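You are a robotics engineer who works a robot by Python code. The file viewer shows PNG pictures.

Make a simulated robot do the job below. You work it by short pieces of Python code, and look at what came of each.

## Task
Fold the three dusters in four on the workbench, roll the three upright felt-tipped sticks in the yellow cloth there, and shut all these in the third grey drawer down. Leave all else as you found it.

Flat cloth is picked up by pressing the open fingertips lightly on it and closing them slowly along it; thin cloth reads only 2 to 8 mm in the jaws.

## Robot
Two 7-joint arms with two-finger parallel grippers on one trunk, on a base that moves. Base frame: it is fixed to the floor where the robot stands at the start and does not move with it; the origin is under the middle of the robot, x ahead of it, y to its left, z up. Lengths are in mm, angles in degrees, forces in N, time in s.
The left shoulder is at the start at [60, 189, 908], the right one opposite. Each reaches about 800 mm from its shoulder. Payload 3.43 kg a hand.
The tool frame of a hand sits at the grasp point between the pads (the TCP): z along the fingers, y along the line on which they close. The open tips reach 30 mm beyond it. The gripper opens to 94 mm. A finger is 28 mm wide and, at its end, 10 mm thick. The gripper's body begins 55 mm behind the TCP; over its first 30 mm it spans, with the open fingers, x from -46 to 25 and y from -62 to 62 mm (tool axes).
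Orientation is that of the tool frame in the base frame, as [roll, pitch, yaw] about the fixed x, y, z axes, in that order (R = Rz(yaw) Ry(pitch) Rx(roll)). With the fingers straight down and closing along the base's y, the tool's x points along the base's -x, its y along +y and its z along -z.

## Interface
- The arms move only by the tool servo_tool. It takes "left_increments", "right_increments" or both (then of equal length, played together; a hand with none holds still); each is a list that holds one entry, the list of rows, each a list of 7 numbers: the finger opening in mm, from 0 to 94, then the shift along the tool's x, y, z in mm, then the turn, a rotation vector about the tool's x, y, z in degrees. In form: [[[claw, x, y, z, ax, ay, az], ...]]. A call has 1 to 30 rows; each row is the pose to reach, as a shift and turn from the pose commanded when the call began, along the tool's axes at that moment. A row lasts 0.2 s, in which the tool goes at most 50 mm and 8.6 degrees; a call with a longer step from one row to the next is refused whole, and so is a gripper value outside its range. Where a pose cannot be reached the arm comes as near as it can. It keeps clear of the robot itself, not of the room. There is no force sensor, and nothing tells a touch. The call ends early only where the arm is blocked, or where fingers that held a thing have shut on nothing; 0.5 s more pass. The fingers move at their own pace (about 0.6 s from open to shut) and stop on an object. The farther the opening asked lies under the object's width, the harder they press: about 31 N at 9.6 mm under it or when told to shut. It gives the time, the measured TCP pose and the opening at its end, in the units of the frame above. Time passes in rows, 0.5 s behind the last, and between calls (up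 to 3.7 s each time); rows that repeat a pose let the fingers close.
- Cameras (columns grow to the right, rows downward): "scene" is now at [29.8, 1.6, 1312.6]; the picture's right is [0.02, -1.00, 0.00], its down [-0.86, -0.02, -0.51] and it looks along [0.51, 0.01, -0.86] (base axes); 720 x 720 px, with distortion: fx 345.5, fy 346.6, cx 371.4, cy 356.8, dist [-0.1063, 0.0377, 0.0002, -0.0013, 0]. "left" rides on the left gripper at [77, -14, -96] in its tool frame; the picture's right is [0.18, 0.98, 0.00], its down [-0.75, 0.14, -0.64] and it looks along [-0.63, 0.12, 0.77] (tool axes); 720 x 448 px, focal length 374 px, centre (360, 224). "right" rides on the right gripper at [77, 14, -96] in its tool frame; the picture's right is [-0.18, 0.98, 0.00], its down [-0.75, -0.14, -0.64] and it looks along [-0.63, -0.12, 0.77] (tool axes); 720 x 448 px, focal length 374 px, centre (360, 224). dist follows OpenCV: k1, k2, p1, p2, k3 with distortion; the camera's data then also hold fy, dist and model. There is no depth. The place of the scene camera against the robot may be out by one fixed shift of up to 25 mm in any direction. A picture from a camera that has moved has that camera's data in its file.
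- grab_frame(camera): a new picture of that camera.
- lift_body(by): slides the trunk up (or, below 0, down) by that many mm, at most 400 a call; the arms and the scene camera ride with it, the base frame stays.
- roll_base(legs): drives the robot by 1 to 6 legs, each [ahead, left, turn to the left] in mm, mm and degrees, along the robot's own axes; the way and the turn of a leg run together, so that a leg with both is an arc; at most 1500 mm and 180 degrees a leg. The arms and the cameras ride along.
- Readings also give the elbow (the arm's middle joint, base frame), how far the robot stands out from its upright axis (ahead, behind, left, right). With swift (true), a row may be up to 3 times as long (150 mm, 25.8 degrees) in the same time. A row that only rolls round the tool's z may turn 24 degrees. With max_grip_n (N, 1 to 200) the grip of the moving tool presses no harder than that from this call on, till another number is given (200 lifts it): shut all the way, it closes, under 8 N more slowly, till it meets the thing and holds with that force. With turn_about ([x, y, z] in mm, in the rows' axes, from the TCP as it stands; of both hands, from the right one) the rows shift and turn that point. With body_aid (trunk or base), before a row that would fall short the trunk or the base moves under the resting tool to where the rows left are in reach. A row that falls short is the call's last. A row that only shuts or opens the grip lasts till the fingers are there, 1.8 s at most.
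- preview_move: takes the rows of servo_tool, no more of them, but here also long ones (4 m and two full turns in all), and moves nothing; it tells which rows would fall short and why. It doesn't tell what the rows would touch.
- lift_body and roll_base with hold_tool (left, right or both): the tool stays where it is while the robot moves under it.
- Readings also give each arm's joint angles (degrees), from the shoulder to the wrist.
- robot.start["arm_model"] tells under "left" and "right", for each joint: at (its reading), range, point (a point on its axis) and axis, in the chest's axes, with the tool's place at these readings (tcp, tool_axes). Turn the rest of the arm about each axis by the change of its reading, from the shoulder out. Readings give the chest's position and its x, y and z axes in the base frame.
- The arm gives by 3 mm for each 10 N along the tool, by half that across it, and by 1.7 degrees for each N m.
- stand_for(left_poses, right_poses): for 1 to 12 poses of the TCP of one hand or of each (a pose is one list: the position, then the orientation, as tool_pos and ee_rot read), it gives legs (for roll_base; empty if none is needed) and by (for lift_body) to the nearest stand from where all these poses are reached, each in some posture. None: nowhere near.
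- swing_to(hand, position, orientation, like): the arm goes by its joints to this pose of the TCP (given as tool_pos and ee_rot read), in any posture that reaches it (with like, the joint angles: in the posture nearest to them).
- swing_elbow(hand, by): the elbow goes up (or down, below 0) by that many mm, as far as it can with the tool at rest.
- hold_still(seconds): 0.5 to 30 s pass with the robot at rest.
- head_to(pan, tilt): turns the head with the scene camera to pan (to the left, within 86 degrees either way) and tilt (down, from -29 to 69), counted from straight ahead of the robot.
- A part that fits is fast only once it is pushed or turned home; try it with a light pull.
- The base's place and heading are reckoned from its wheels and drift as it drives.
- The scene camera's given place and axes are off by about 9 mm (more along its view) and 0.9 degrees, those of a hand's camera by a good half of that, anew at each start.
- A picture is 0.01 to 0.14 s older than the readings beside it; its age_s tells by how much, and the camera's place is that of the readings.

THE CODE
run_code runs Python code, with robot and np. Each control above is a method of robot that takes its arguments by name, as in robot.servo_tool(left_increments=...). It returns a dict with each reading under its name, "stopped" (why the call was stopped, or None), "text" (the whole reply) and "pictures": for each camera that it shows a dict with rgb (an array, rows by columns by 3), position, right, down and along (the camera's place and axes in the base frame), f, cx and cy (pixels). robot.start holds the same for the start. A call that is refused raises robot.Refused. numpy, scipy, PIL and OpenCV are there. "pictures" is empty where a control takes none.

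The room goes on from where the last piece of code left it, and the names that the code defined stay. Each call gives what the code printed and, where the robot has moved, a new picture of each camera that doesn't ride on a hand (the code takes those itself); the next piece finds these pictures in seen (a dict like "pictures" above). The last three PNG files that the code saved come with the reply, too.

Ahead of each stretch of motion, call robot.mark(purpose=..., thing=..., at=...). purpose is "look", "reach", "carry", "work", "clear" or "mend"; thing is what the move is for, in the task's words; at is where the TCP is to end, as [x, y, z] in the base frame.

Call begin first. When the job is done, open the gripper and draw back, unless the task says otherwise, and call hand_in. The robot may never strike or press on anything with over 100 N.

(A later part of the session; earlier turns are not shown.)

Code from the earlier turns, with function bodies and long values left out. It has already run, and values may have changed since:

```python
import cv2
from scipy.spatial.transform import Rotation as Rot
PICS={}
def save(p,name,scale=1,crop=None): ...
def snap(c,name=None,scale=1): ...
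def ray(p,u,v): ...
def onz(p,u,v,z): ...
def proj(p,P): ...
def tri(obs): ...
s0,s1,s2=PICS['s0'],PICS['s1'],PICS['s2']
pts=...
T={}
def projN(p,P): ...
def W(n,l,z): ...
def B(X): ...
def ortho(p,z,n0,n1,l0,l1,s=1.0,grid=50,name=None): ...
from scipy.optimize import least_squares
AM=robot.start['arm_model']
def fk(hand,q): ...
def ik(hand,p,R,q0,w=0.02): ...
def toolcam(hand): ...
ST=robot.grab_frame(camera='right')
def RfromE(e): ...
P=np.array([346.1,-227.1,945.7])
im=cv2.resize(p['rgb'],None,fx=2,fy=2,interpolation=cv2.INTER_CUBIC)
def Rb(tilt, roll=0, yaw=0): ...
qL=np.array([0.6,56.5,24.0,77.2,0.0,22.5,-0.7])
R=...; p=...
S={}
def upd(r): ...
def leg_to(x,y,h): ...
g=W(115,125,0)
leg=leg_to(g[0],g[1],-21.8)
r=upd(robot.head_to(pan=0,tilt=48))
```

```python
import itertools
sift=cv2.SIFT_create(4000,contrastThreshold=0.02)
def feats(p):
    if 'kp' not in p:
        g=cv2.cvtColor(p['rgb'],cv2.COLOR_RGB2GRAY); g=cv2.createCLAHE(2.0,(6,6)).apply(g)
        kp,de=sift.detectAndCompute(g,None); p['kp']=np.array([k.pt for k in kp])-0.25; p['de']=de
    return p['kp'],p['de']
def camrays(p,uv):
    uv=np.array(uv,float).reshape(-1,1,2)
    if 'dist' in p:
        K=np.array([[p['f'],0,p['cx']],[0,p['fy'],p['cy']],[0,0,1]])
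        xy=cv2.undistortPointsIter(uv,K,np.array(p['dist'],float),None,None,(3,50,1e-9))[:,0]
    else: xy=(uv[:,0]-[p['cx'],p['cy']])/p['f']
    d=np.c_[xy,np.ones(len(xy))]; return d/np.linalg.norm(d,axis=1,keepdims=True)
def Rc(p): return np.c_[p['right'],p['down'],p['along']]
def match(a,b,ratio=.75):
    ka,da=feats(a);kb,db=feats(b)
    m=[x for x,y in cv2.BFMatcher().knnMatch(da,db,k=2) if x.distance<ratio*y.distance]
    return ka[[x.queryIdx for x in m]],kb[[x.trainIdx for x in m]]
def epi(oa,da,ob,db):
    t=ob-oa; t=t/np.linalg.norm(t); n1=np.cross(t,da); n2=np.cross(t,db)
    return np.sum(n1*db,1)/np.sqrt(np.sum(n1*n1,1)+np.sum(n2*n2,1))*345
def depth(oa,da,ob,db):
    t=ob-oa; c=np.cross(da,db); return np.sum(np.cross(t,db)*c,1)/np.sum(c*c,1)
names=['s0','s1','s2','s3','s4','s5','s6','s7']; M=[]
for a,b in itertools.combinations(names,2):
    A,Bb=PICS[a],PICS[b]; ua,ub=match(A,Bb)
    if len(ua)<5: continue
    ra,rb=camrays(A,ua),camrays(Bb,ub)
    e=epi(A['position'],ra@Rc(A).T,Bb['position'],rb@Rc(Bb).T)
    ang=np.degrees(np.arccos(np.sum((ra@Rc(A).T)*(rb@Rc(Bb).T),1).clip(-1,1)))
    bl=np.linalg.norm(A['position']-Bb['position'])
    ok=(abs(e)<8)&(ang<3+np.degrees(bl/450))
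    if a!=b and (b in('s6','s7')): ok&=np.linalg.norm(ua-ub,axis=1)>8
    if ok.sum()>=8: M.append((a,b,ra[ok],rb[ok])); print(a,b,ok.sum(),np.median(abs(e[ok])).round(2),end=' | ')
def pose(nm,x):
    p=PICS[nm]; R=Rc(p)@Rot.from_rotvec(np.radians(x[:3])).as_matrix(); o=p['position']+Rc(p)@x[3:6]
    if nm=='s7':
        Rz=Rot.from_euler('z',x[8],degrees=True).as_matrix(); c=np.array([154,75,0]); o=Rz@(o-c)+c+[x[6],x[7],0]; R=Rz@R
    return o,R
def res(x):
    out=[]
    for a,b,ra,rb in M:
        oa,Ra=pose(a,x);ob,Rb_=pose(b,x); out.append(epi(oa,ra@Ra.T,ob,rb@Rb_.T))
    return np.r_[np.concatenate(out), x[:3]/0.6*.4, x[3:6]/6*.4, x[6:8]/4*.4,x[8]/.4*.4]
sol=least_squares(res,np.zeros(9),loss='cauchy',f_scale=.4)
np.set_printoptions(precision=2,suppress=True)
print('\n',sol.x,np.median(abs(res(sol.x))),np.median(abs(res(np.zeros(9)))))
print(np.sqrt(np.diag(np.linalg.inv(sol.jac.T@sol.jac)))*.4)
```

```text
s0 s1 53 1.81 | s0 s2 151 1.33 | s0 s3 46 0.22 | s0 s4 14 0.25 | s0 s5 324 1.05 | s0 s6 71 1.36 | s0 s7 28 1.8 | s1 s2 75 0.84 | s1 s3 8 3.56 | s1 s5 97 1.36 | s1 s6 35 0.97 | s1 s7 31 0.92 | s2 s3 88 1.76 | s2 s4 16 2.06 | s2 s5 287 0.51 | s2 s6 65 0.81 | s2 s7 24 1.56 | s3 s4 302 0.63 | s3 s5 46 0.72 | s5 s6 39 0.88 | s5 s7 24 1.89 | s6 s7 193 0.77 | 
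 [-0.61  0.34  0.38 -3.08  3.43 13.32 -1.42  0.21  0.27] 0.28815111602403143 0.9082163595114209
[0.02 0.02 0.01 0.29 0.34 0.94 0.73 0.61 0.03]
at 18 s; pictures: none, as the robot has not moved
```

```python
CAL={'scene':sol.x[:6].copy(),'left':np.zeros(6),'right':np.zeros(6)}
def cal(p,cam,x=None):
    x=CAL[cam] if x is None else x
    raw=p.get('raw') or {k:np.array(p[k],float) for k in('position','right','down','along')}
    R0=np.c_[raw['right'],raw['down'],raw['along']]
    R=R0@Rot.from_rotvec(np.radians(x[:3])).as_matrix()
    q=dict(p); q.update(raw=raw,cam=cam,position=raw['position']+R0@x[3:6],right=R[:,0],down=R[:,1],along=R[:,2]); return q
def snap(c,name=None,scale=1):
    p=cal(robot.grab_frame(camera=c)['pictures'][c],c); p['st']=dict(S)
    if name:
        PICS[name]=p; save(p,name,scale)
    return p
for k in names: PICS[k]=cal(PICS[k],'scene')
s0,s1,s2,s5,s6,s7=[PICS[k] for k in ['s0','s1','s2','s5','s6','s7']]
np.set_printoptions(precision=1,suppress=True)
for k,(a,b) in pts.items():
    X,e=tri([(s5,a[0]/2-.25,a[1]/2-.25),(s6,b[0]/2-.25,b[1]/2-.25)]);T[k]=X
    print(f'{k:16s}',B(X),e, 's7:',proj(s7,X)*2)
ortho(s7,825,450,1120,-750,620,1.1,name='o7')
a=ortho(PICS['l2'],825,450,850,150,550,1.5); b=ortho(PICS['r2'],825,450,850,-400,0,1.5)
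c=ortho(PICS['l1'],825,450,850,150,550,1.5); d=ortho(PICS['r1'],825,450,850,-200,200,1.5)
save(np.vstack([np.hstack([a,b]),np.hstack([c,d])]),'oh')
```

```text
yel FL           [539.  420.1 811.5] [2.5 2.5] s7: [523.7 952.8]
yel FR           [545.7 201.4 812.9] [0.6 0.6] s7: [684.4 947. ]
yel BR           [766.5 210.2 811.3] [0.1 0.1] s7: [683.9 810.7]
yel BL           [754.  428.  814.2] [0.8 0.8] s7: [543.1 817.8]
bench BL         [1084.5  531.6  815.2] [2.7 2.7] s7: [518.3 666.8]
green TL         [ 812.5  275.3 1304.3] [0.5 0.5] s7: [595.7 518.5]
green TR         [ 817.8   41.6 1304.4] [0.3 0.3] s7: [813.4 513.1]
green BR         [ 802.6   53.3 1175.4] [0.1 0.1] s7: [796.8 613.9]
green BL         [ 803.8  274.4 1176.6] [0.3 0.3] s7: [611.8 614.9]
green backBR     [ 842.1   45.1 1179.5] [0.8 0.8] s7: [801.4 590.3]
or TL            [ 817.6  557.1 1304.5] [0.6 0.6] s7: [342.8 523.4]
or TR            [ 818.9  322.4 1304.4] [0.3 0.3] s7: [553.1 516.1]
or BR            [ 805.1  335.4 1175.7] [0.2 0.2] s7: [561.5 615.7]
or BL            [ 804.1  554.7 1178.8] [0.9 0.9] s7: [383.2 618.2]
or backBR        [ 835.8  325.9 1180.8] [0.4 0.4] s7: [572.4 595.8]
blue TL          [ 817.4  813.1 1303. ] [0. 0.] s7: [126.1 532.4]
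blue TR          [ 820.5  583.9 1304.1] [0.5 0.5] s7: [320.9 523.1]
blue BL          [ 811.   810.1 1160.5] [0.5 0.5] s7: [198.4 630.7]
blue BR          [ 811.   592.1 1179.3] [0.4 0.4] s7: [355.6 614.9]
blue backBR      [ 836.5  591.6 1178.2] [0.3 0.3] s7: [363.6 602.1]
shelf FL bottom  [ 896.6  563.8 1353.5] [0.4 0.4] s7: [346.  446.9]
shelf FR bottom  [ 891.5 -237.4 1354. ] [0.4 0.4] s7: [1055.8  440.8]
rail mount L     [1071.5  844.1 1303. ] [0.3 0.3] s7: [213.2 427.2]
funnel tip       [1003.7   82.6  903.3] [0.1 0.1] s7: [761.8 659.8]
stick1 top       [691.9 -52.4 991.5] [0. 0.] s7: [875.8 778.9]
block BL top     [704.6 -20.7 866.4] [0.2 0.2] s7: [840.  823.2]
h1 L             [526.1 316.5 661.2] [0.8 0.8] s7: [614.7 999.6]
h1 R             [528.1 113.2 658.4] [1.1 1.1] s7: [748.9 997.3]
h2 L             [526.9 317.2 532.8] [1. 1.] s7: [ 625.6 1024.9]
h2 R             [525.9 114.8 531.9] [2. 2.] s7: [ 747.4 1024.2]
h3 L             [528.3 316.4 398.6] [1.8 1.8] s7: [ 636.  1046.6]
h3 R             [529.7 115.2 401. ] [0.4 0.4] s7: [ 746.7 1044.1]
h4 L             [509.1 293.9 329.8] [4.3 4.3] s7: [ 651.7 1067.3]
h4 R             [531.  116.8 273.5] [0.8 0.8] s7: [ 745.6 1061.6]
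red jar top      [829.7 245.2 878.6] [0.6 0.6] s7: [659.9 752.1]
lamp elbow       [1022.9  -41.3 1110. ] [1. 1.] s7: [847.2 550.1]
lamp top         [ 885.4 -150.2 1240.3] [1.9 1.9] s7: [960.1 528.4]
bottle cap       [ 860.2  526.5 1158.5] [10.2 10.2] s7: [424.5 600.8]
spout            [ 823.   946.  1134.5] [1.4 1.4] s7: [117.7 641.5]
stain            [666.5  48.8 815.7] [3.8 3.8] s7: [791.7 865. ]
at 18 s; pictures: o7.png, oh.png
```

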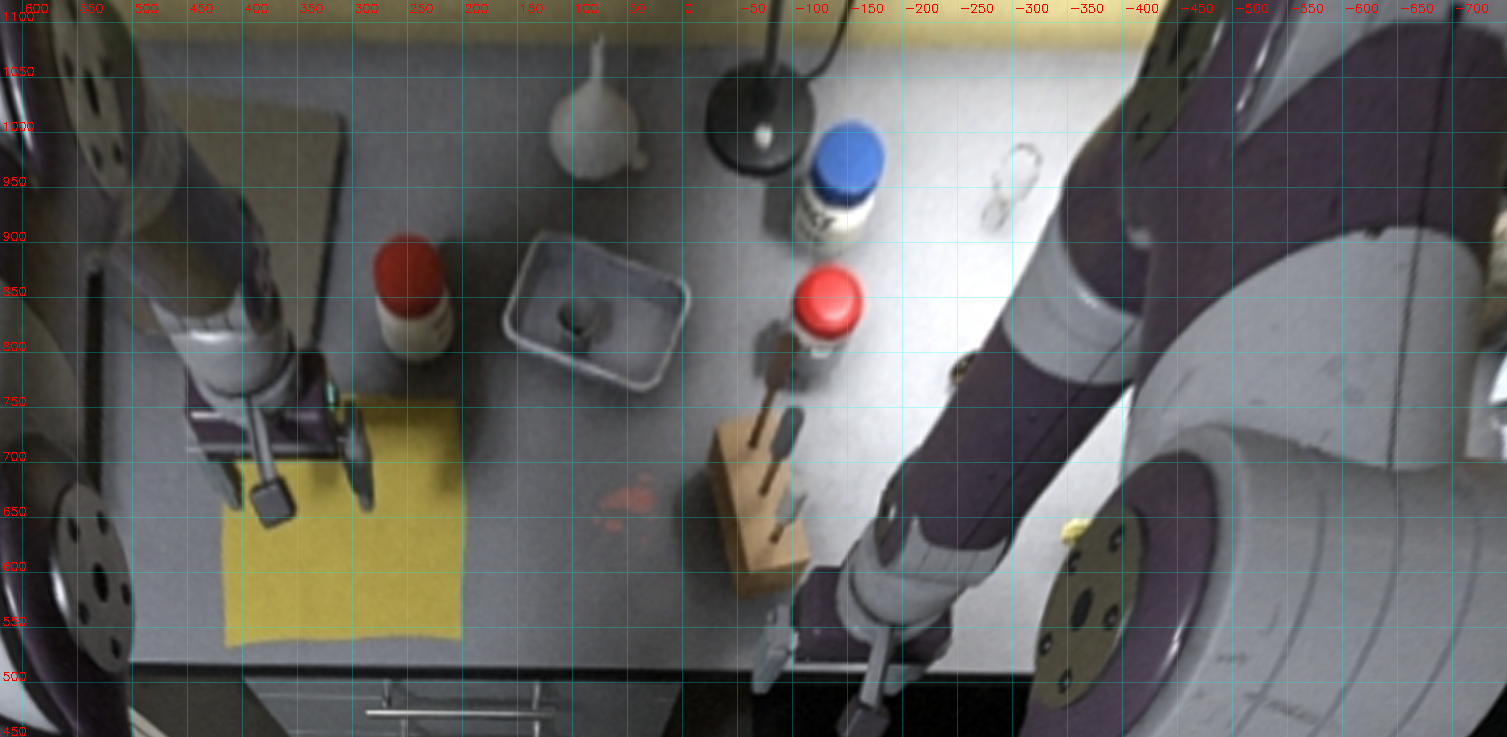

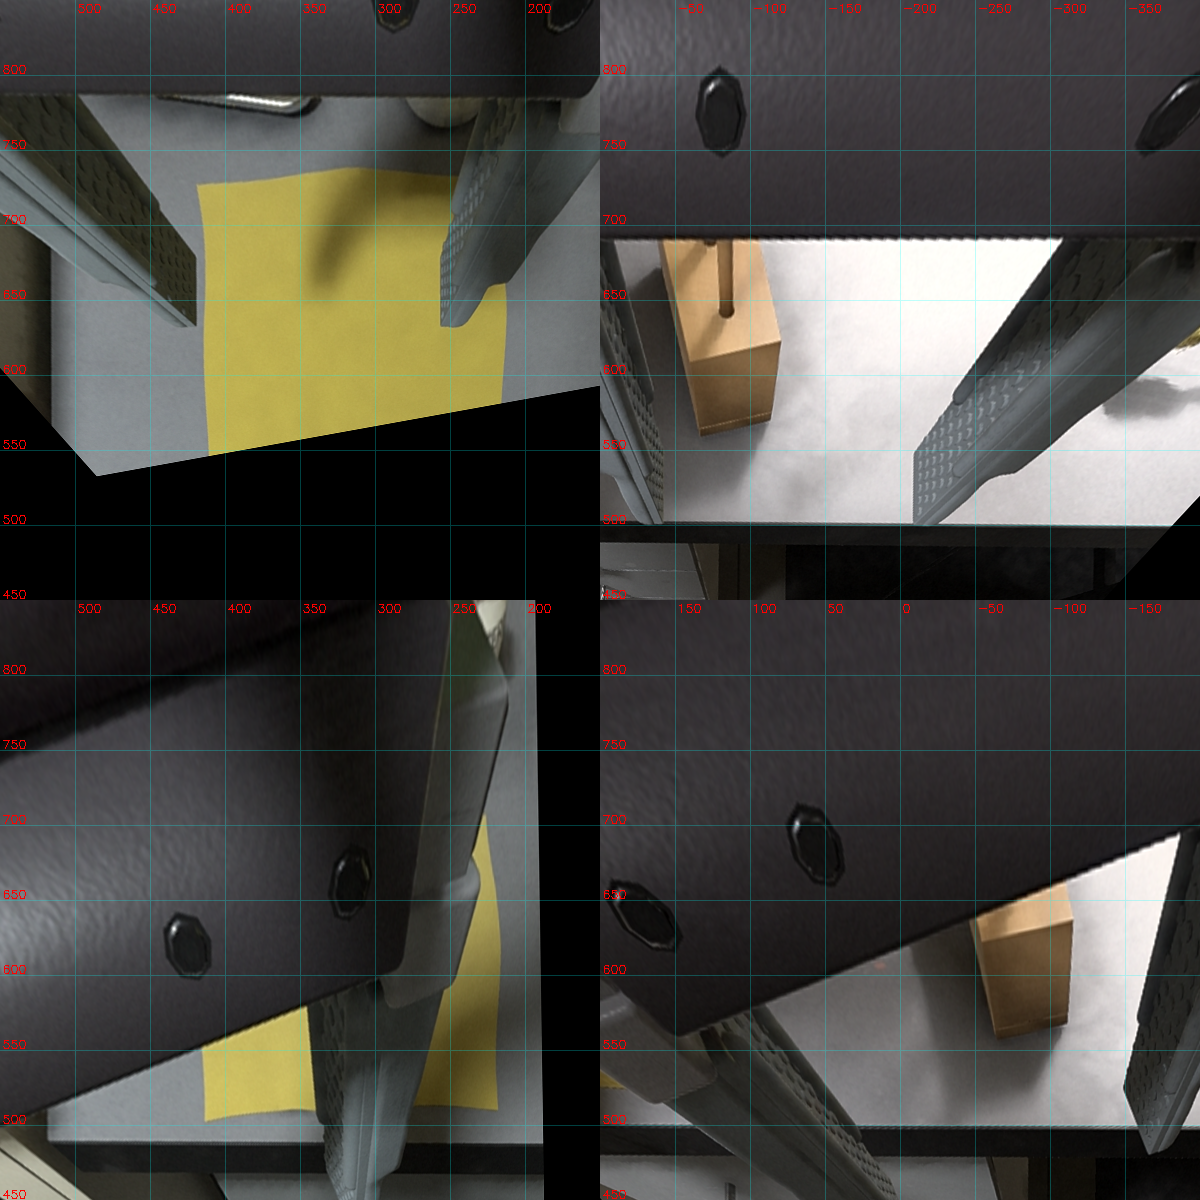

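```python
from scipy.interpolate import PchipInterpolator, CubicSpline
from scipy.spatial.transform import Slerp, RotationSpline
REG=dict(th=-21.8,o=np.zeros(3))
def RW(): return Rot.from_euler('z',REG['th'],degrees=True).as_matrix()
def W(n,l,z): return RW()@np.array([n,l,z],float)+REG['o']
def B(X): return (np.array(X,float)-REG['o'])@RW()
def meas(h): return B(S[h+'_tool_pos']), RW().T@RfromE(S[h+'_ee_rot'])
CMD={}
def sync(*hs):
    for h in hs or('left','right'):
        p,R=meas(h); CMD[h]=[p,R,CMD[h][2] if h in CMD else S[h+'_opening']]
sync()
def sample(h,wps,s,knots=None):
    P=np.array([CMD[h][0]]+[w[0] for w in wps],float); Rs=Rot.from_matrix([CMD[h][1]]+[w[1] for w in wps]); O=np.array([CMD[h][2]]+[w[2] for w in wps],float)
    k=knots
    pos=PchipInterpolator(k,P)(s) if len(k)>2 else P[0]+np.outer(s,P[1]-P[0])
    return pos,Slerp(k,Rs)(s).as_matrix(),np.interp(s,k,O)
def plan(paths,v=40,w=8,ease=True,nmin=2):
    # paths: hand -> list of (pos,R,opening), same count for both hands
    seg=None
    for h,wps in paths.items():
        P=np.array([CMD[h][0]]+[x[0] for x in wps],float); Rs=[CMD[h][1]]+[x[1] for x in wps]
        d=np.linalg.norm(np.diff(P,axis=0),axis=1)/v
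        a=np.array([np.degrees(Rot.from_matrix(Rs[i].T@Rs[i+1]).magnitude()) for i in range(len(wps))])/w
        t=np.maximum(np.maximum(d,a),.3); seg=t if seg is None else np.maximum(seg,t)
    k=np.r_[0,np.cumsum(seg)]/seg.sum(); k[-1]=1
    n=max(nmin,int(np.ceil(seg.sum()))+(2 if ease else 0))
    while True:
        vel=np.ones(n)
        if ease and n>=5: vel[0]=vel[-1]=.4; vel[1]=vel[-2]=.8
        s=np.clip(np.cumsum(vel)/vel.sum(),0,1); out={}; ok=True
        for h,wps in paths.items():
            pos,Rs,O=sample(h,wps,s,k); out[h]=list(zip(pos,Rs,O))
            PP=np.vstack([CMD[h][0],pos]); RR=Rot.from_matrix(np.concatenate([[CMD[h][1]],Rs]))
            if np.linalg.norm(np.diff(PP,axis=0),axis=1).max()>49 or np.degrees((RR[:-1].inv()*RR[1:]).magnitude()).max()>8.45: ok=False
        if ok: return out
        n+=1
def torows(h,poses):
    p0,R0,_=CMD[h]
    return [[[float(np.clip(o,0,94)),*map(float,R0.T@(np.array(p)-p0)),*map(float,np.degrees(Rot.from_matrix(R0.T@R).as_rotvec()))] for p,R,o in poses]]
def report(hs=('left','right')):
    for h in hs:
        p,R=meas(h); e=np.degrees(Rot.from_matrix(CMD[h][1].T@R).as_rotvec())
        print(h,p,'err(tool)',CMD[h][1].T@(p-CMD[h][0]),'rot',e,'open',S[h+'_opening'],'q',S[h+'_joint angles'])
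def play(out,quiet=False,**kw):
    n=len(next(iter(out.values()))); nc=int(np.ceil(n/30)); m=int(np.ceil(n/nc))
    for i in range(0,n,m):
        r=upd(robot.servo_tool(**{h+'_increments':torows(h,ps[i:i+m]) for h,ps in out.items()},**kw))
        for h,ps in out.items(): p,R,o=ps[min(i+m,n)-1]; CMD[h]=[np.array(p,float),R,o]
        extra=[l for l in r['text'].split('\n') if l.split(':')[0] not in S]
        if r['stopped'] or extra: print('STOP' if r['stopped'] else 'info',r['stopped'],extra)
        if r['stopped']: report(list(out)); sync(*out); return False
    if not quiet: print('rows',n,'t',S['time']); report(list(out))
    return True
def go(paths,v=40,w=8,ease=True,nmin=2,**kw): return play(plan(paths,v,w,ease,nmin),**kw)
def prev(out):
    o={h:ps[::int(np.ceil(len(ps)/29))]+[ps[-1]] for h,ps in out.items()}
    print(robot.preview_move(**{h+'_increments':torows(h,ps) for h,ps in o.items()})['text'])
ZB=810.
RAIL=np.array([821.,0,1296.])
def railpose(l,depth,op,tilt=40,rail=None):
    R=Rb(tilt,-90); c=(RAIL if rail is None else np.array(rail,float)).copy(); c[1]=l
    return (c+R[:,2]*(depth-30),R,op)
print(CMD)
pl=plan({'left':[([610,290,1130],Rb(20,-45),70),railpose(257,-50,44)],'right':[([560,-20,1150],Rb(20,-45),70),railpose(62,-50,44)]},v=45)
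print(len(pl['left']))
prev({h:pl[h]+[railpose(257 if h=='left' else 62,55,44)] for h in pl})
```

```text
{'left': [array([608.7, 316.7, 941.7]), array([[-1.,  0., -0.],
       [ 0.,  1.,  0.],
       [ 0.,  0., -1.]]), 94.0], 'right': [array([ 462.4, -102.9,  946.1]), array([[-1.,  0., -0.],
       [ 0.,  1., -0.],
       [ 0., -0., -1.]]), 94.0]}
15
right hand would fall short: row 7, 8, 9, 10, 11, 12, 13, 14, 15, 16, 17 (row 7: joint 7 at its end (1 is at the shoulder); short by 3.0 mm and 0.0 degrees; another posture of the arm reaches the last pose; with body_aid the robot looks for a place from which the rows are in reach)
at 18 s; pictures: scene
```

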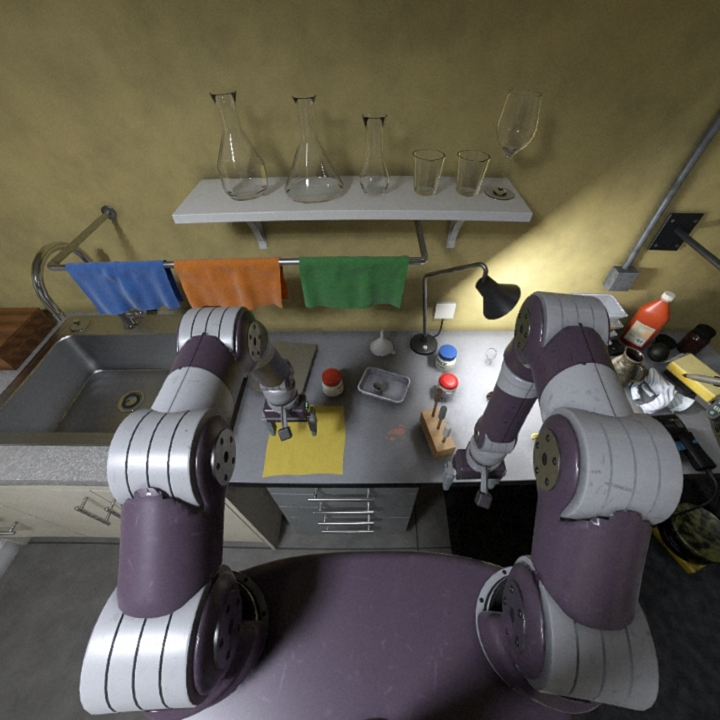

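```python
def chest():
    return B(S['chest position']), RW().T@np.array(S['chest axes']).T
def shoulder(h):
    c,Rch=chest(); return c+Rch@np.array(AM[h]['point'][1])
def az(h,p):
    d=np.array(p)-shoulder(h); return np.degrees(np.arctan2(d[1],d[0]))
def inpl(h,p,tilt,roll,op): return (np.array(p,float),Rb(tilt,roll,az(h,p)),op)
def simq(h,poses,q=None,every=1):
    c,Rch=chest(); q=np.array(S[h+'_joint angles']) if q is None else q; out=[]
    for i,(p,R,o) in enumerate(poses):
        q,e=ik(h,Rch.T@(np.array(p)-c),Rch.T@R,q); out.append((q,e))
        if i%every==0 or i==len(poses)-1: print(h,i,np.round(p),np.round(q).astype(int),round(e,1))
    return out
print(shoulder('left'),shoulder('right'))
pl=plan({'left':[inpl('left',[610,300,1060],8,-30,80),inpl('left',[680,275,1250],25,-65,60),railpose(257,-50,44)],
         'right':[inpl('right',[500,-70,1070],5,-30,80),inpl('right',[650,20,1260],22,-55,60),railpose(62,-50,44)]},v=45)
ext={h:pl[h]+[railpose(257 if h=='left' else 62,55,44)] for h in pl}
for h in ext: simq(h,ext[h],every=2)
prev(ext)
```

```text
[ 179.1  314.7 1305.4] [ 176.9  -63.1 1305.4]
left 0 [609. 315. 953.] [ 0 55 24 79  1 22  2] 0.0
left 2 [ 609.  307. 1007.] [ 0 44 25 86  2 20 14] 0.0
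left 4 [ 610.  299. 1067.] [-2 34 24 93  1 20 31] 0.0
left 6 [ 624.  291. 1131.] [-2 26 22 97  4 21 39] 0.0
left 8 [ 651.  283. 1195.] [-3 22 18 95  3 26 51] 0.0
left 10 [ 682.  274. 1254.] [-4 21 14 90  0 30 66] 0.0
left 12 [ 719.  266. 1306.] [-5 22 10 84 -2 31 82] 0.0
left 14 [ 760.  259. 1348.] [-6 27  7 75 -7 33 98] 0.0
left 16 [ 837.  257. 1277.] [ -6  47   4  57  -8  32 101] 0.0
right 0 [ 464. -101.  959.] [  7  41  33 109   1  -3 -11] 0.0
right 2 [ 479.  -87. 1015.] [  4  30  32 113  -5   2 -15] 0.0
right 4 [ 503.  -67. 1077.] [  0  22  26 116  -1  10 -30] 0.0
right 6 [ 544.  -39. 1142.] [ -4  16  20 115  -2  17 -35] 0.0
right 8 [ 598.   -6. 1207.] [ -8  16  14 106  -2  26 -44] 0.0
right 10 [ 653.   21. 1263.] [-11  20   9  95  -1  33 -55] 0.0
right 12 [ 707.   43. 1312.] [-14  26   4  84 -10  36 -57] 0.0
right 14 [ 758.   59. 1350.] [-15  33   1  73 -15  37 -63] 0.0
right 16 [ 837.   62. 1277.] [-14  53  -2  54 -14  36 -68] 0.0
every row is in reach
at 18 s; pictures: scene
```

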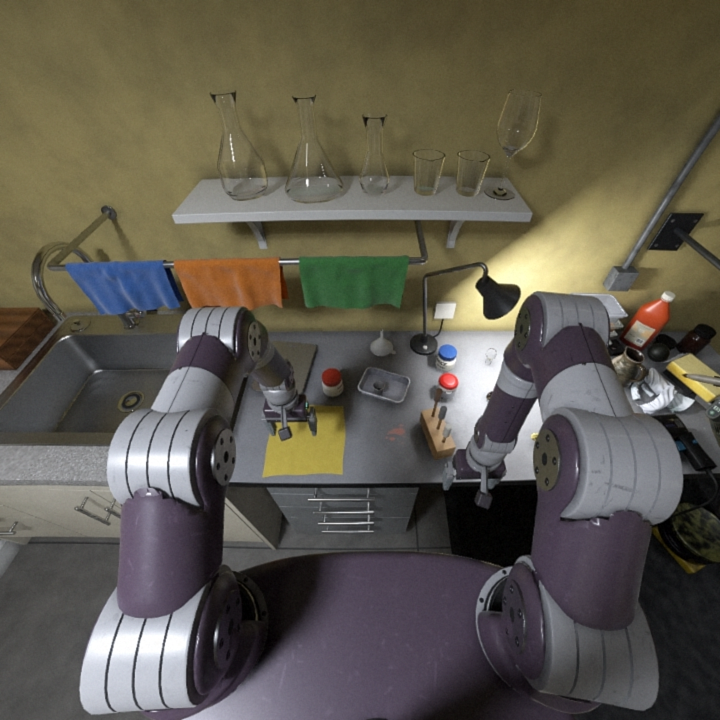

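```python
robot.mark(purpose='reach',thing='the green duster',at=W(*railpose(257,-50,44)[0]).tolist())
play(pl)
def hands(tag,scale=1):
    a=snap('left');b=snap('right');PICS['l'+tag]=a;PICS['r'+tag]=b
    save(np.vstack([a['rgb'],b['rgb']]),'hands',scale)
hands('3',2); snap('scene','s8',2)
```

```text
rows 16 t 22.1
left [ 768.   257.  1358.3] err(tool) [ 0.   0.6 -1.8] rot [ 0.1 -0.1  0.1] open 45.6 q [-7.0, 26.9, 7.0, 72.5, -8.6, 34.0, 102.7]
right [ 768.2   61.7 1358.6] err(tool) [ 0.3  0.2 -1.9] rot [0.2 0.1 0. ] open 42.8 q [-15.6, 33.3, 0.0, 71.4, -16.6, 37.2, -64.8]
at 22 s; pictures: scene, hands.png, s8.png
```

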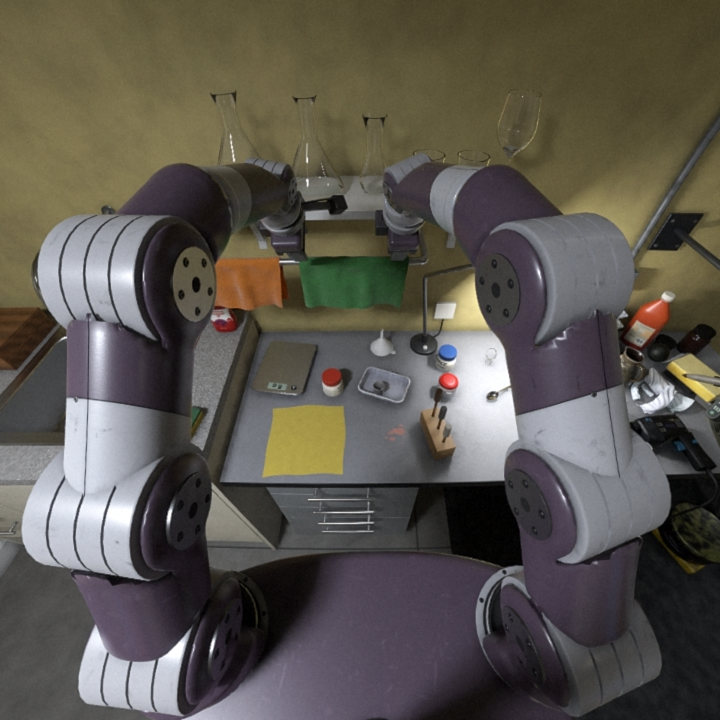

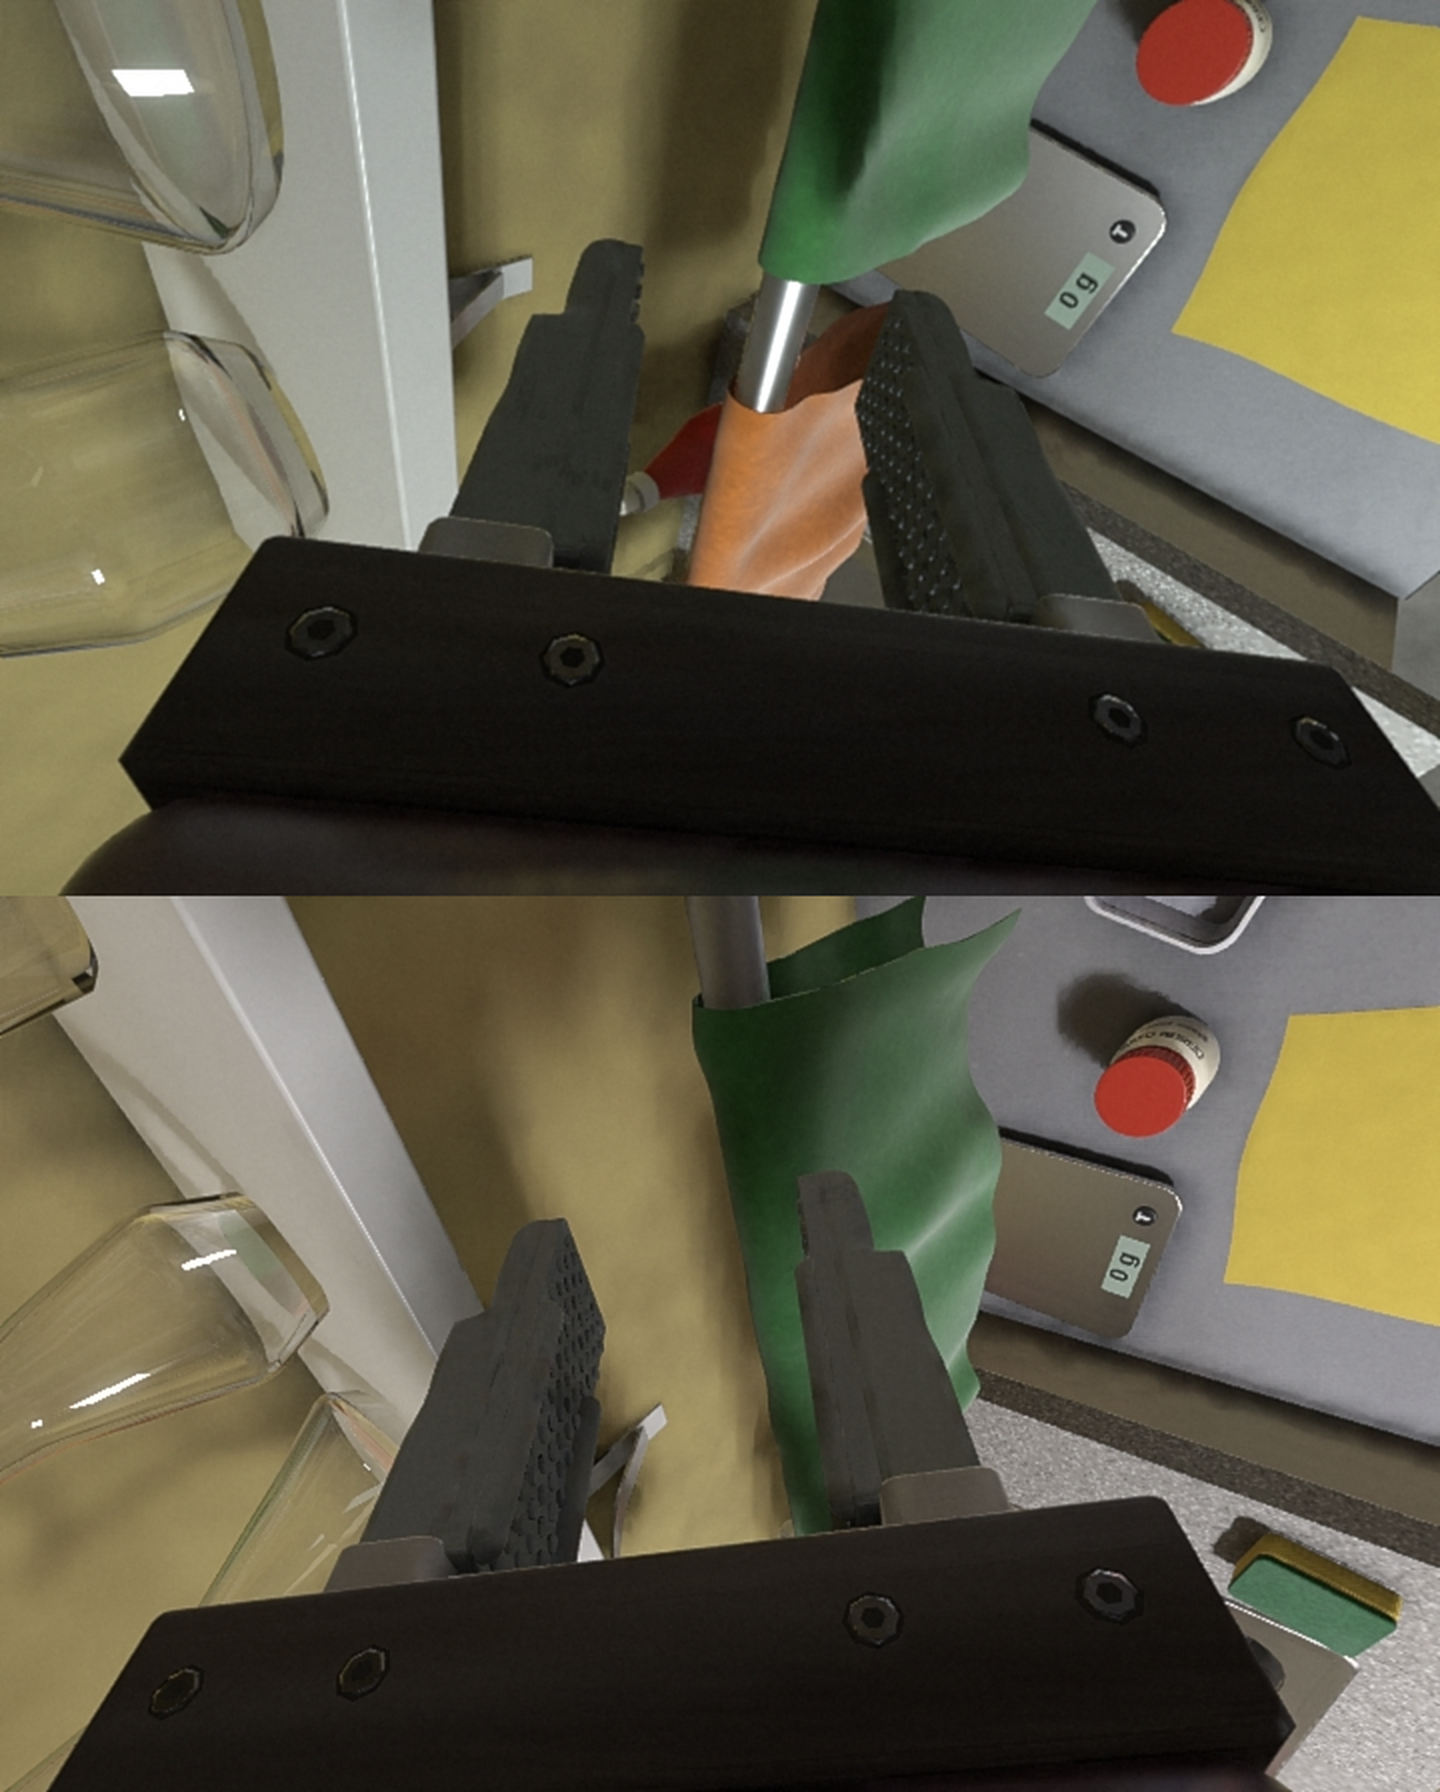

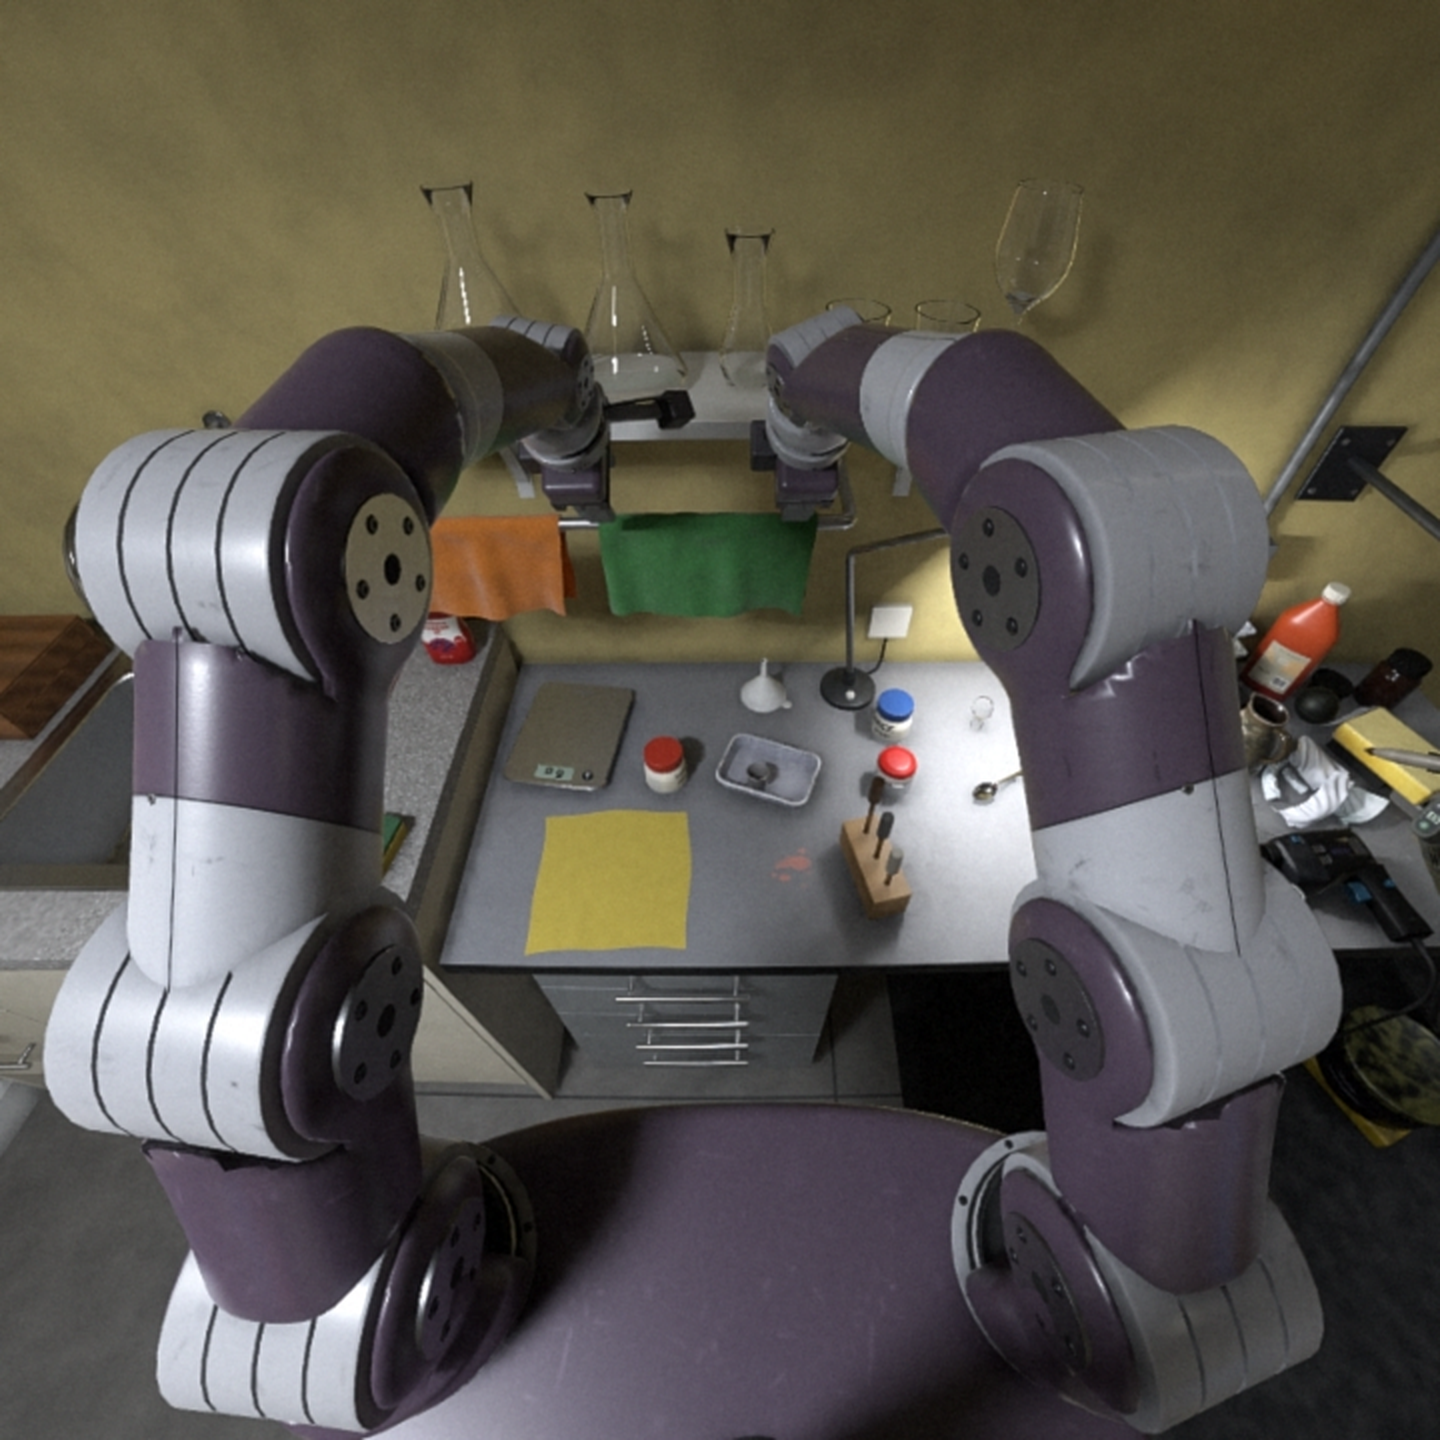

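```python
def subpix(p,u,v,w=4):
    a=p['rgb'].astype('f4'); g=np.ascontiguousarray((a[...,0]+a[...,1])/2-a[...,2])
    c=np.array([[[u,v]]],'f4'); cv2.cornerSubPix(g,c,(w,w),(-1,-1),(3,40,.01)); return c[0,0]
for k in ['l1','l2','l3']: PICS[k]=cal(PICS[k],'left')
for k in ['r1','r2','r3']: PICS[k]=cal(PICS[k],'right')
h2=lambda u,v,o=0:((u+.5)/2-.5,(v-o+.5)/2-.5)
OBS={
'FL':[('s8',*h2(526,954)),('s5',*h2(437,689)),('s6',*h2(524,879)),('s2',*h2(506,1033)),('s0',*h2(575,441)),('l1',334,253)],
'FR':[('s8',*h2(686,948)),('s5',*h2(631,706)),('s6',*h2(664,898)),('s2',*h2(702,1075)),('s0',*h2(766,487)),('l1',56,139)],
'BR':[('s8',*h2(686,812)),('s5',*h2(673,585)),('s6',*h2(690,782)),('s2',*h2(754,936)),('s0',*h2(827,368)),('l3',*h2(1358,17)),('r3',*h2(1289,1016,896))],
'BL':[('s8',*h2(546,817)),('s5',*h2(510,574)),('s6',*h2(564,770)),('s2',*h2(594,911)),('s0',*h2(658,334)),('l3',*h2(1171,331)),('r3',*h2(1225,1282,896)),('l2',460,257)],
'T':[('s8',*h2(588,776)),('s5',*h2(567,540)),('s6',*h2(607,739)),('s2',*h2(654,877)),('l3',*h2(1122,231)),('r3',*h2(1145,1216,896))],
'disp':[('s8',*h2(554,773)),('s5',*h2(532,534)),('s6',*h2(580,732)),('s2',*h2(620,870)),('l3',*h2(1080,291)),('r3',*h2(1125,1267,896))],
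'jar':[('s8',*h2(663,750)),('s5',*h2(654,511)),('s6',*h2(676,725)),('s2',*h2(741,859)),('l3',*h2(1193,52)),('r3',*h2(1140,1096,896))],
'shelfL':[('s8',*h2(349,446)),('s5',*h2(310,13)),('s6',*h2(436,420)),('s2',*h2(520,479))],
'gTL':[('s7',*h2(598,516)),('s5',*h2(575,87)),('s6',*h2(626,496)),('s2',*h2(707,528))],
'gTR':[('s7',*h2(818,512)),('s5',*h2(843,88)),('s6',*h2(814,509)),('s2',*h2(928,534))],
'gBR':[('s8',*h2(800,616)),('s5',*h2(818,262)),('s6',*h2(797,602)),('s2',*h2(906,660)),('r3',*h2(1021,907,896))],
}
for k in ['FL','FR','BR','BL']:
    OBS[k]=[(n,*subpix(PICS[n],u,v,3)) for n,u,v in OBS[k]]
TC={'left':dict(position=np.array([77,-14,-96.]),R=None),'right':dict(position=np.array([77,14,-96.]),R=None)}
for h,k in(('left','l3'),('right','r3')):
    p=PICS[k]; Rt=RfromE(p['st'][h+'_ee_rot']); raw=p['raw']
    TC[h]=dict(position=Rt.T@(raw['position']-p['st'][h+'_tool_pos']),right=Rt.T@raw['right'],down=Rt.T@raw['down'],along=Rt.T@raw['along'],f=p['f'],cx=360,cy=224)
FO={'left':[((1,-47),(252,111)),((1,47),(511,155)),((-1,47),(483,208)),((1,-22.8),h2(642,247)),((1,22.8),h2(895,291)),((-1,22.8),h2(856,405))],
    'right':[((1,-47),h2(440,345)),((-1,-47),h2(491,450)),((1,47),h2(940,258)),((1,-21.4),h2(566,1219,896)),((-1,-21.4),h2(605,1330,896)),((1,21.4),h2(798,1177,896))]}
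SC={'left':[h2(321,632),h2(572,658),h2(1118,718),h2(1319,740)],'right':[h2(176,1690,896),h2(362,1673,896),h2(873,1619,896),h2(1107,1594,896)]}
keys=list(OBS); X0=np.array([tri([(PICS[n],u,v) for n,u,v in OBS[k]])[0] for k in keys])
old={'s0','s2','s5','s6','l1','r1'}
def resb(x,verbose=False):
    c={'scene':x[:6],'left':x[6:12],'right':x[12:18]}; dr=x[18:21]; g=x[21:28]; X=x[28:].reshape(-1,3); out=[]
    Rz=Rot.from_euler('z',dr[2],degrees=True).as_matrix(); cc=np.array([154,75,0]); cache={}
    for k,P in zip(keys,X):
        for n,u,v in OBS[k]:
            if n not in cache: cache[n]=cal(PICS[n],PICS[n]['cam'],c[PICS[n]['cam']])
            Q=Rz@(P-cc)+cc+[dr[0],dr[1],0] if n in old else P
            e=proj(cache[n],Q)-[u,v]; out+=list(e/(0.5 if n[0]=='s' else 1.5))
            if verbose and np.linalg.norm(e)>1.2: print(k,n,e)
    for h in('left','right'):
        t=cal(TC[h],h,c[h])
        for (sx,y),uv in FO[h]:
            e=proj(t,[sx*g[0],y+np.sign(y)*g[1],g[2]])-uv; out+=list(e/1.5)
            if verbose: print(h,e)
        for y,uv in zip((-g[3],-g[4],g[4],g[3]),SC[h]): out+=list((proj(t,[g[5],y,g[6]])-uv)/1.)
    out+=list((x[:6]-sol.x[:6])/np.array([.05,.05,.05,1.5,1.5,3]))
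    for h in('left','right'): out+=list(c[h]/np.array([.4,.4,.4,4,4,5]))
    out+=list(dr/np.array([3,3,.4]))+[(g[0]-14)/1.5,g[1]/1,(g[2]-30)/1,(g[5]-25)/3]
    return np.array(out)
x0=np.r_[sol.x[:6],np.zeros(15),14,0,30,40,20,25,-65,X0.ravel()]
sb=least_squares(resb,x0,loss='soft_l1')
np.set_printoptions(precision=2,suppress=True)
resb(sb.x,True); print(sb.x[:6],sb.x[6:12],sb.x[12:18],sb.x[18:21],sb.x[21:28],sep='\n')
for k,P in zip(keys,sb.x[28:].reshape(-1,3)): print(k,B(P))
np.set_printoptions(precision=1,suppress=True)
```

```text
FL l1 [-0.34  1.73]
BL l2 [1.31 0.45]
disp l3 [-1.05 -0.99]
jar l3 [-1.37 -1.89]
gBR r3 [-0.16  5.51]
left [0.14 0.35]
left [-1.26  0.83]
left [-0.5   2.84]
left [ 0.23 -0.01]
left [ 0.67 -0.1 ]
left [-0.77 -0.05]
right [-1.34 -0.43]
right [-0.38 -1.47]
right [-0.24 -0.65]
right [-0.78 -0.5 ]
right [-0.19 -2.41]
right [-0.42  0.24]
[-0.66  0.36  0.41 -1.14 12.7  14.57]
[-0.01 -0.97 -0.16 -3.85  2.84 -0.14]
[-0.73  0.39  0.5   4.23 -3.25 -3.62]
[-0.01 -0.01  0.13]
[ 13.34   0.75  25.85  38.6   21.22  25.89 -67.59]
FL [530.54 415.95 805.79]
FR [537.93 198.93 805.81]
BR [756.63 205.79 806.68]
BL [747.74 421.28 807.78]
T [813.05 362.29 826.  ]
disp [820.32 416.28 825.26]
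jar [821.23 239.1  874.11]
shelfL [ 894.04  559.71 1345.35]
gTL [ 811.01  271.82 1295.85]
gTR [ 813.6    36.34 1296.19]
gBR [ 793.73   47.88 1167.75]
at 22 s; pictures: none, as the robot has not moved
```

```python
CAL['scene']=sb.x[:6].copy();CAL['left']=sb.x[6:12].copy();CAL['right']=sb.x[12:18].copy()
for k in PICS:
    if 'cam' in PICS[k]: PICS[k]=cal(PICS[k],PICS[k]['cam'])
def rayB(p,u,v):
    o,d=ray(p,u,v); return B(o),RW().T@d
def fitrail(obs,r0=7,rs=3):
    L=[(rayB(p,u,v),s,w) for p,u,v,s,w in obs]
    def f(x):
        out=[]
        for (o,d),s,w in L:
            d2=d[[0,2]]/np.linalg.norm(d[[0,2]]); nn=np.array([-d2[1],d2[0]])
            t=(x[:2]-o[[0,2]])@d2/np.linalg.norm(d[[0,2]]); l=o[1]+t*d[1]
            c=x[:2]+np.array([x[3]*(l-160)/1000,0])
            out.append(((o[[0,2]]-c)@nn-s*x[2])/w)
        return np.r_[out,(x[2]-r0)/rs,x[3]/10]
    s=least_squares(f,[815,1288,7,0]); print('res',s.fun); return s.x
l3,r3,s8=PICS['l3'],PICS['r3'],PICS['s8']
ob=[(l3,*h2(764,277),1,.5),(l3,*h2(736,385),1,.5),(l3,*h2(818,285),-1,.5),(l3,*h2(787,403),-1,.5),
    (r3,*h2(686,898,896),1,.5),(r3,*h2(702,1000,896),1,.5),(r3,*h2(758,898,896),-1,.5),(r3,*h2(770,995,896),-1,.5),
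    (PICS['s7'],*h2(578,522.5),0,1.5),(PICS['s7'],*h2(830,521),0,1.5),(PICS['s5'],*h2(552,102),0,1.5),(PICS['s5'],*h2(862,104),0,1.5),(PICS['s2'],*h2(688,537),0,1.5)]
print(fitrail(ob))
def onplane(p,u,v,P0,nn):
    o,d=rayB(p,u,v); return o+d*((np.array(P0)-o)@nn)/(d@nn)
a=Rb(40,-90)[:,2]
for p,uv in[(l3,h2(790,283)),(l3,h2(765,413)),(r3,h2(730,1008,896))]: print(onplane(p,*uv,np.array([815,0,1288])-8*a,a))
save(s8,'c',8,(250,235,440,320))
```

```text
res [-0.5  0.6  0.9 -1.2 -0.9  0.5 -0.2  0.2  2.1  1.4 -0.3 -0.1 -1.2  0.2
  0.5]
[ 809.5 1286.5    7.5    4.7]
[ 807.2  270.8 1291.9]
[ 805.2  313.1 1290.2]
[ 806.9   31.7 1291.6]
at 22 s; pictures: c.png
```

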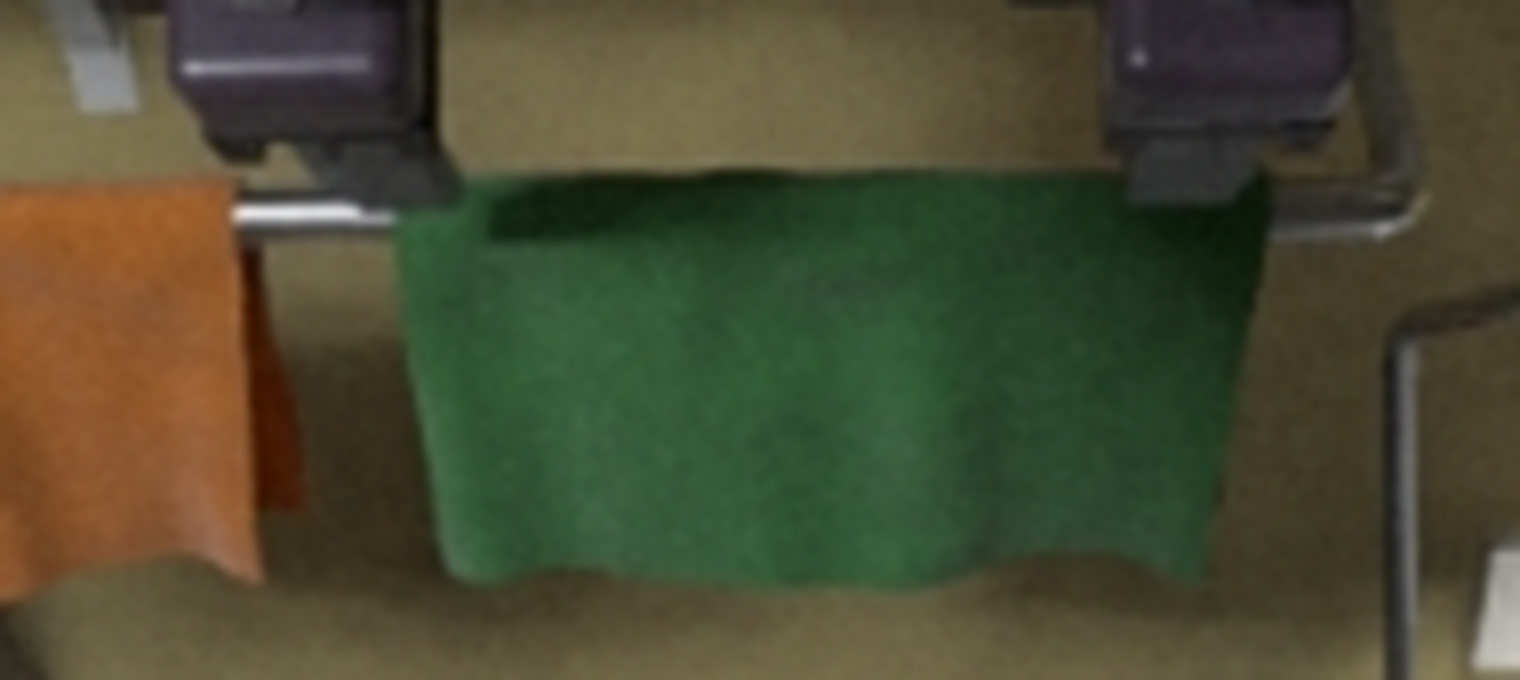

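```python
ZB=806.; RAIL=np.array([810.,0,1287.])
robot.mark(purpose='reach',thing='the green duster',at=W(*railpose(252,52,44)[0]).tolist())
go({'left':[railpose(252,-18,44),railpose(252,52,44)],'right':[railpose(54,-18,44),railpose(54,52,44)]},v=20)
hands('4',2); snap('scene','s9',2)
```

```text
rows 8 t 24.1
left [ 823.9  252.3 1270.7] err(tool) [-0.3 -0.2 -0.6] rot [ 0.  -0.1  0.1] open 45.6 q [-6.7, 41.9, 8.0, 62.2, -9.7, 28.3, 104.0]
right [ 823.5   54.  1270.5] err(tool) [ 0.   0.2 -0.7] rot [0.1 0.1 0. ] open 42.8 q [-13.2, 47.3, 1.5, 61.7, -16.6, 31.1, -65.8]
at 25 s; pictures: scene, hands.png, s9.png
```

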